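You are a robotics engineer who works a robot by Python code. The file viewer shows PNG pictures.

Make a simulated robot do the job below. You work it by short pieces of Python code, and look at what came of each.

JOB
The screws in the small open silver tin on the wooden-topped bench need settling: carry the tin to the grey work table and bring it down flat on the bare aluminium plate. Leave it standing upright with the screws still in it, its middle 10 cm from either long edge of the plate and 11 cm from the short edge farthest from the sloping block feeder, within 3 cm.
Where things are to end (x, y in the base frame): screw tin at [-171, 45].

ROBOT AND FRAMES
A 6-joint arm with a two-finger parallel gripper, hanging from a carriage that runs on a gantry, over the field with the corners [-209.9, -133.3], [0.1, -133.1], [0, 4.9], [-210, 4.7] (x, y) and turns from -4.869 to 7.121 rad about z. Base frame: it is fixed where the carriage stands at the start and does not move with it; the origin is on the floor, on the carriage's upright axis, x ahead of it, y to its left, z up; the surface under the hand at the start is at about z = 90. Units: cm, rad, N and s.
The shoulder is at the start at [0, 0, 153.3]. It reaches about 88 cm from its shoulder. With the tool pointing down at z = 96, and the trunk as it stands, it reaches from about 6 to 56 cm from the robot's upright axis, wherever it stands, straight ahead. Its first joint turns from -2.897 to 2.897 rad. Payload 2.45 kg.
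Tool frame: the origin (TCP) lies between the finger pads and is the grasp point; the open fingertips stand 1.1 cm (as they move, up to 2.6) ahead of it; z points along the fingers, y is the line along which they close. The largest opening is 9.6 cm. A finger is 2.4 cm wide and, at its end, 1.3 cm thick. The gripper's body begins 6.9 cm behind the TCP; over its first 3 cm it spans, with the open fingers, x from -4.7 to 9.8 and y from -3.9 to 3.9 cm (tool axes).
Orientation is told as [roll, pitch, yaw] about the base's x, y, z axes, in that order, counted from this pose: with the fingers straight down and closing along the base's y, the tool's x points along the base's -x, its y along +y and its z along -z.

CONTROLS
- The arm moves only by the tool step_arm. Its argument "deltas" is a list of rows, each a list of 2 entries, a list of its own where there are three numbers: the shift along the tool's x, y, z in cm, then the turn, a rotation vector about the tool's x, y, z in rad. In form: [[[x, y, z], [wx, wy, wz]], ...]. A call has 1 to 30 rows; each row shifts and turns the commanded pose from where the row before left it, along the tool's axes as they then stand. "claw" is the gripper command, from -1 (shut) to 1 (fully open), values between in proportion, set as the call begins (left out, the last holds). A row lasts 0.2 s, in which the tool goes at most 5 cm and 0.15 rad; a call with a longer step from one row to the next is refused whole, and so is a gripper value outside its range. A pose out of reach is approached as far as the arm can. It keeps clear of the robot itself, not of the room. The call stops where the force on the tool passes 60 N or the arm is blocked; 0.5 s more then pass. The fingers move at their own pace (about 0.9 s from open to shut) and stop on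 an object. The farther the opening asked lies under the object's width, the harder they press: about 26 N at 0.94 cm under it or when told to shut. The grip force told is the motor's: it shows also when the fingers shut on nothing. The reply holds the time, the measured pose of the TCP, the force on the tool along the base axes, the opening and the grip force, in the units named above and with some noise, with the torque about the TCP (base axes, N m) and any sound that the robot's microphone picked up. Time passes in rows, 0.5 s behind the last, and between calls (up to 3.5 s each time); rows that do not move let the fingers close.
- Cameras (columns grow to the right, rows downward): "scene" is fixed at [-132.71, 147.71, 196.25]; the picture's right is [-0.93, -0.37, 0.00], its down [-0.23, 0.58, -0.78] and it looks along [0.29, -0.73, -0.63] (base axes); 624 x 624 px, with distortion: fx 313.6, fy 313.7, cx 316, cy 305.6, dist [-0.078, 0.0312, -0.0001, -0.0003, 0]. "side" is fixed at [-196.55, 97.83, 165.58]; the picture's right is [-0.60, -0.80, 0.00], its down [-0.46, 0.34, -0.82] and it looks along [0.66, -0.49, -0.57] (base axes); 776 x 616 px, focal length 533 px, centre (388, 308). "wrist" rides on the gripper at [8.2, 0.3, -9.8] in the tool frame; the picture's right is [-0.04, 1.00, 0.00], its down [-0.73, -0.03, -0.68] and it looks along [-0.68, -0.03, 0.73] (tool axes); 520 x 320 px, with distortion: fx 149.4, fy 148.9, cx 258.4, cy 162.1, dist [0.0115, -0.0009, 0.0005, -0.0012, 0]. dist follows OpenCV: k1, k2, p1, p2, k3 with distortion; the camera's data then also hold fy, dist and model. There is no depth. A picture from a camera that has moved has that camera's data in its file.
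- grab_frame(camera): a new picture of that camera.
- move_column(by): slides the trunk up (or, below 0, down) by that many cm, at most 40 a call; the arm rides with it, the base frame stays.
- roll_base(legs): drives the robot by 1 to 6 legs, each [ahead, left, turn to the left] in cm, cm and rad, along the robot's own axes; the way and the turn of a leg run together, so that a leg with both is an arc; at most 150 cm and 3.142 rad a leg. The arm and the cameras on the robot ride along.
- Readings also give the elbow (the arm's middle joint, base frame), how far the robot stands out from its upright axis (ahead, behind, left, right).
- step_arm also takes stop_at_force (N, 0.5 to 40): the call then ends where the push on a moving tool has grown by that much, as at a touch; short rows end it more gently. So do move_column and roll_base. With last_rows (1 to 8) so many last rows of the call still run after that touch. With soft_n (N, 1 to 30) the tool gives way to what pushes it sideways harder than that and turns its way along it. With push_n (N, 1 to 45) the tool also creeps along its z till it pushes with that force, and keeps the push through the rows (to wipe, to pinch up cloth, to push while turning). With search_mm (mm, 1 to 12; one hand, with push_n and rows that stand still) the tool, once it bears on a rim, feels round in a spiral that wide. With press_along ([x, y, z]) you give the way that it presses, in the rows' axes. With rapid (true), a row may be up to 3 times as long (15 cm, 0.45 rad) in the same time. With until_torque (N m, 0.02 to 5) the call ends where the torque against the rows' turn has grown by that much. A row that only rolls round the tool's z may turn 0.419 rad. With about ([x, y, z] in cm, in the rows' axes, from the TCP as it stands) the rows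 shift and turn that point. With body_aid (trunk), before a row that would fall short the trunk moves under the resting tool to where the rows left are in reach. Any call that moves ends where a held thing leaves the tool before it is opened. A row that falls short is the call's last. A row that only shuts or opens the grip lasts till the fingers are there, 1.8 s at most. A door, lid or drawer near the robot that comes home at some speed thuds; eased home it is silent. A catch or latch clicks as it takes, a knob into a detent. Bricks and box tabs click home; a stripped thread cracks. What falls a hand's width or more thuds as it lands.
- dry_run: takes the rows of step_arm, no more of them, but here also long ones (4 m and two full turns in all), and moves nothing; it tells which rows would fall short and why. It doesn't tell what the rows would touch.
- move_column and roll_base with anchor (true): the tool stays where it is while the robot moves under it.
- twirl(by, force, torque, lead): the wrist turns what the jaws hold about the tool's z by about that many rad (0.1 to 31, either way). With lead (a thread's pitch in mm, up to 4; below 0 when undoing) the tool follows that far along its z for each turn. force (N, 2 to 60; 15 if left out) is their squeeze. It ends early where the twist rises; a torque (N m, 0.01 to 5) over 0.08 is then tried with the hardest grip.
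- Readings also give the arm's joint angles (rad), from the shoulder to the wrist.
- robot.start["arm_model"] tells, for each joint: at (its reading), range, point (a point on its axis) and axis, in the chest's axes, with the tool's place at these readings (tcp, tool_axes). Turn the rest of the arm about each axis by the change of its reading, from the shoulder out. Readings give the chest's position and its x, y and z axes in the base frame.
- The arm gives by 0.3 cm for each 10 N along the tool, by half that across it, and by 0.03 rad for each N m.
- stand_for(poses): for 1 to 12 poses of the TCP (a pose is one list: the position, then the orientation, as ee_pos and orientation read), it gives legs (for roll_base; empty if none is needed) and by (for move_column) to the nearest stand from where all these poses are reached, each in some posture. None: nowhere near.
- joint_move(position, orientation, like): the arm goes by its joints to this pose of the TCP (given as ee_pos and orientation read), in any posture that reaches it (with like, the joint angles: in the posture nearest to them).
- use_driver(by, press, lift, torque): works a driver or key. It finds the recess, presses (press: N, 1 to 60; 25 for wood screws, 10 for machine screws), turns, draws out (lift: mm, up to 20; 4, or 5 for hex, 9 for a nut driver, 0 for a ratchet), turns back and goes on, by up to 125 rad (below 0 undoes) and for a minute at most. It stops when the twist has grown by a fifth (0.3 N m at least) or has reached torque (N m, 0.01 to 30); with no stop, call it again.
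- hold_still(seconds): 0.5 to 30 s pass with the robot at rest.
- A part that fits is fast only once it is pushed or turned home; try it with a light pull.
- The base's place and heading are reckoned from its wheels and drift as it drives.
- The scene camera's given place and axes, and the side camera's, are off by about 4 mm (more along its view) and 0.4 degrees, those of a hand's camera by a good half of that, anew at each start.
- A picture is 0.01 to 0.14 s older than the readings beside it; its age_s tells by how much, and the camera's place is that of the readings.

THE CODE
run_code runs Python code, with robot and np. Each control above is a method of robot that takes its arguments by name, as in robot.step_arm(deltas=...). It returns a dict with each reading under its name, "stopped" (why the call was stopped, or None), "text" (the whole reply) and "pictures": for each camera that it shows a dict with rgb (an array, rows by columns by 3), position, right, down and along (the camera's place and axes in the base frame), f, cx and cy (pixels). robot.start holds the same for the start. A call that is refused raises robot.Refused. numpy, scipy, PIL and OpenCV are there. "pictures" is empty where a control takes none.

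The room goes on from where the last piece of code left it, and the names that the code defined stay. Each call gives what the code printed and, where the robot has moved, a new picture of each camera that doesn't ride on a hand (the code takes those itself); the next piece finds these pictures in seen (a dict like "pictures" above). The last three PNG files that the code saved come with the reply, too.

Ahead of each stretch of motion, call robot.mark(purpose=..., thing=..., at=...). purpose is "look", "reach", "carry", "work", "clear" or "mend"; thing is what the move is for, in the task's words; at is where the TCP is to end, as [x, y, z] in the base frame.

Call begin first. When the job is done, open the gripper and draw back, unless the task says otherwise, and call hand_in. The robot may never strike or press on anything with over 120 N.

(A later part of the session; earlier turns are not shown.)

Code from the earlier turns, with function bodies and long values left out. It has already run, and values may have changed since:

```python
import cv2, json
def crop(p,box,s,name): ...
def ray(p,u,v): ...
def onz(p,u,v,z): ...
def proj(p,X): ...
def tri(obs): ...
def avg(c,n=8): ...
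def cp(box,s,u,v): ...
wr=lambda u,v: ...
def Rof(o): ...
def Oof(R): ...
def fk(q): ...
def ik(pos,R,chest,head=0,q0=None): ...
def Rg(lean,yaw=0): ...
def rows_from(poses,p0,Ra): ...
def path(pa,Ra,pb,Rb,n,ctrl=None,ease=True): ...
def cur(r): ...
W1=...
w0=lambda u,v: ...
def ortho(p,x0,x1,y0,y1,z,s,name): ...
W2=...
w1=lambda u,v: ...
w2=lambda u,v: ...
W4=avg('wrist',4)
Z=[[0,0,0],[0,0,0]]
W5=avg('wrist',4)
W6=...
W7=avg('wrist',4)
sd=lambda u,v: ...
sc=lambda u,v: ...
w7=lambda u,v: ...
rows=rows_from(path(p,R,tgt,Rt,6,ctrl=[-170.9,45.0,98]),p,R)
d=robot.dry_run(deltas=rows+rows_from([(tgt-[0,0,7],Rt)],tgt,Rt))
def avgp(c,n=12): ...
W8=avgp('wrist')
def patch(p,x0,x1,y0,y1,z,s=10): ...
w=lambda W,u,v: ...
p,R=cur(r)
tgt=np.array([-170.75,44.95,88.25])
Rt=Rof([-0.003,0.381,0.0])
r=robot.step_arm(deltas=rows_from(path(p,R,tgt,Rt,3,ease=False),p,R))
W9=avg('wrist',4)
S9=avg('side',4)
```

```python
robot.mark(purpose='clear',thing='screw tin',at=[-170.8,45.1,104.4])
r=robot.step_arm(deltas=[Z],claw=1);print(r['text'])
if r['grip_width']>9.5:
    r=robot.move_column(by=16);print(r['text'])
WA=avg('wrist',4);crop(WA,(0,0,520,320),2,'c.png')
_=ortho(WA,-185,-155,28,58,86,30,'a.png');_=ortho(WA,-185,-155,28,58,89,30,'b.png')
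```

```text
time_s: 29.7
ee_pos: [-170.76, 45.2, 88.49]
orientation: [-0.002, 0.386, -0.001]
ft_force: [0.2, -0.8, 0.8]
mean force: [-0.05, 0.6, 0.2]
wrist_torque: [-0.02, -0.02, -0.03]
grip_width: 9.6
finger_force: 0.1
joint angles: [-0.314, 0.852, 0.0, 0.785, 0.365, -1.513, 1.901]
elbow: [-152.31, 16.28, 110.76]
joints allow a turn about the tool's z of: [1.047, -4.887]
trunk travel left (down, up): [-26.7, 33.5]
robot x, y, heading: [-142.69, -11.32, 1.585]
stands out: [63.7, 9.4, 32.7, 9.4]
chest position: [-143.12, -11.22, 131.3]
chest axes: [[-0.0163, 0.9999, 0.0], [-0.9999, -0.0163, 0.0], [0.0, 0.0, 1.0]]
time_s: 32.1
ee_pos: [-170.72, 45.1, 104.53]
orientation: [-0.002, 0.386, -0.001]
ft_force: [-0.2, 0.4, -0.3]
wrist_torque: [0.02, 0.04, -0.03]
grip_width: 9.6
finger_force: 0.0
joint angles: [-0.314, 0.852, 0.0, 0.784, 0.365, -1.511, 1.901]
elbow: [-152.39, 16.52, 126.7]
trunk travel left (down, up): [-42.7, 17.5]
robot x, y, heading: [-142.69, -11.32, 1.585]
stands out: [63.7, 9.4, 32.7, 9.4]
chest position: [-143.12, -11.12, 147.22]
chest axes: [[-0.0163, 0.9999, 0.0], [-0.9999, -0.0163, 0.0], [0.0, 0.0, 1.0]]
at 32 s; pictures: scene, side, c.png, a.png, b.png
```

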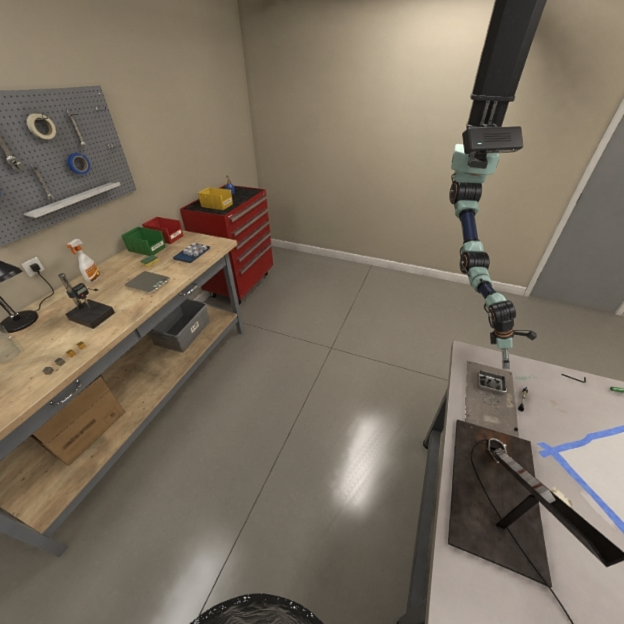

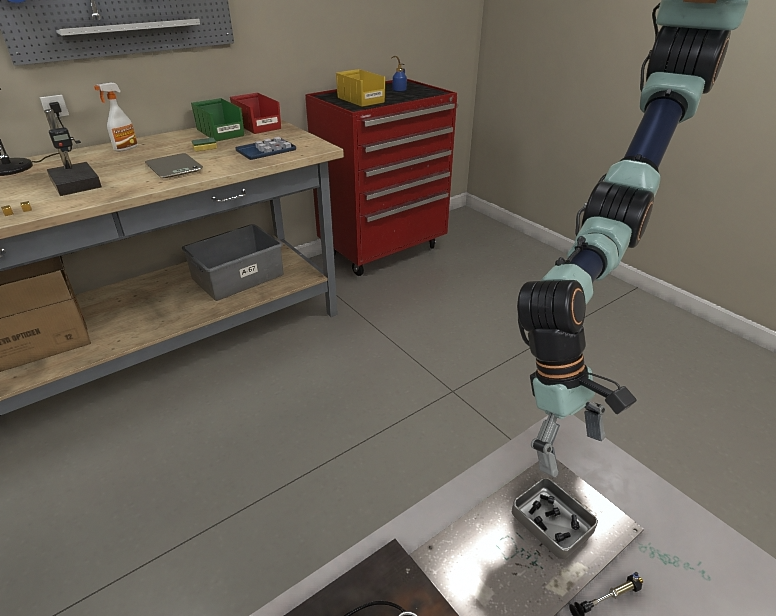

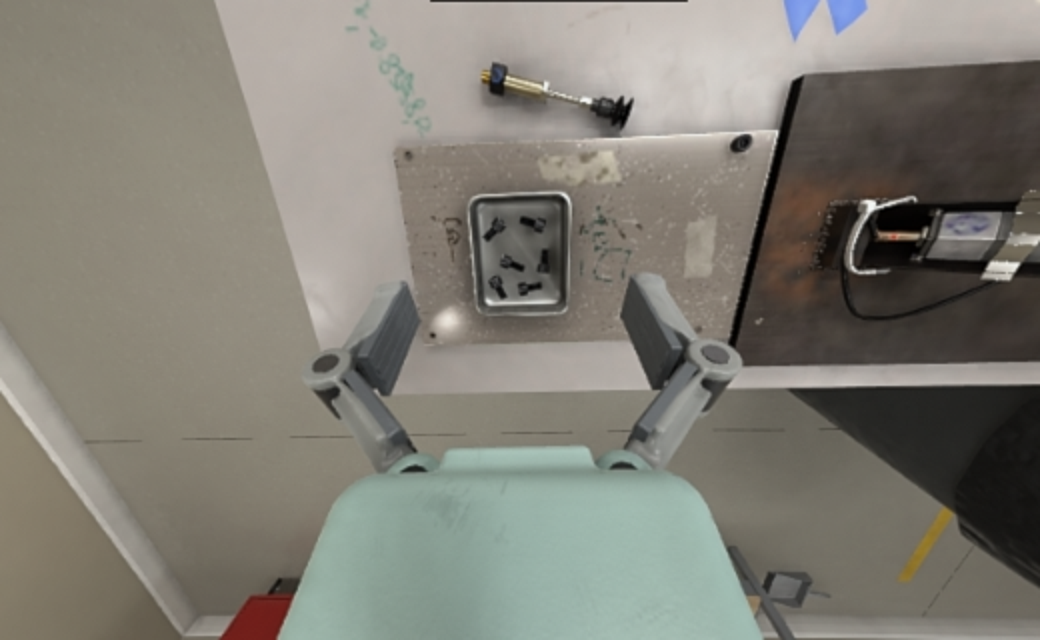

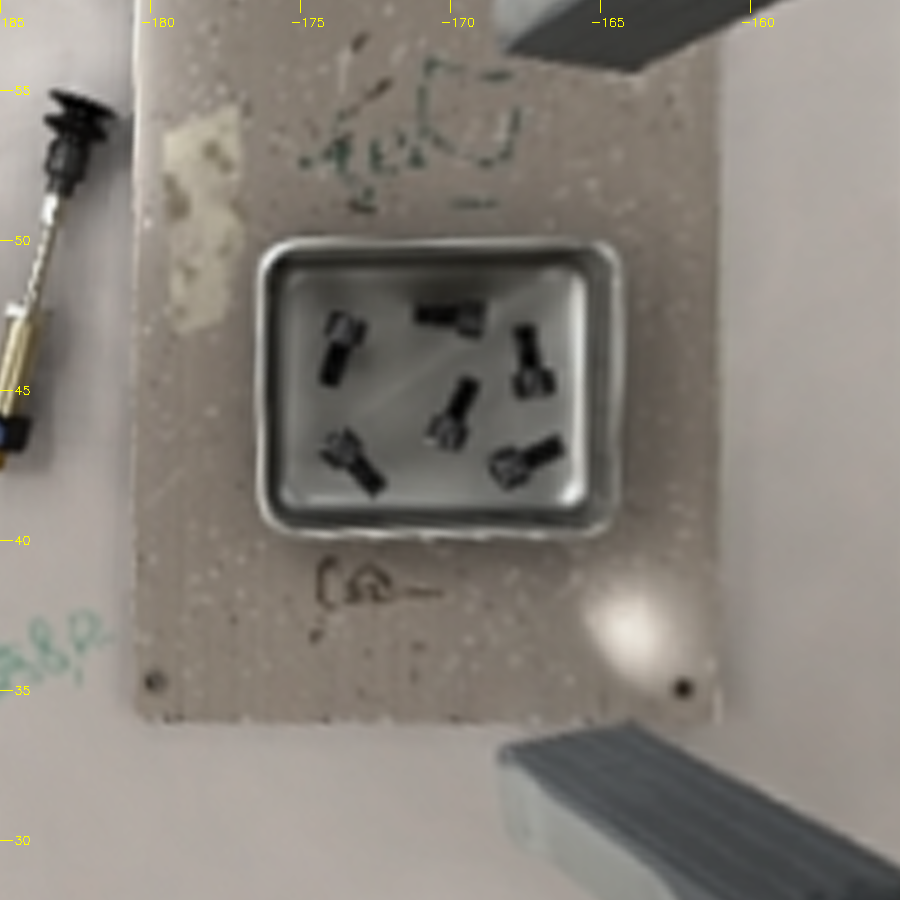

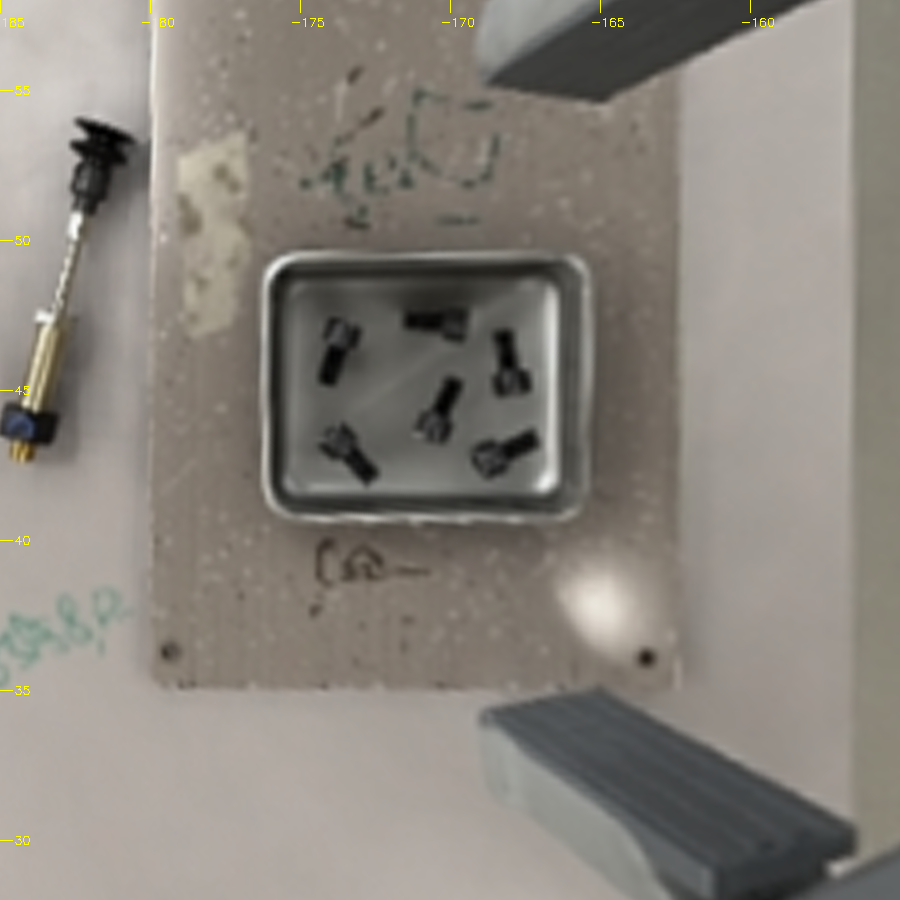

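Request:
hand_in()

```text
Handed in.
```

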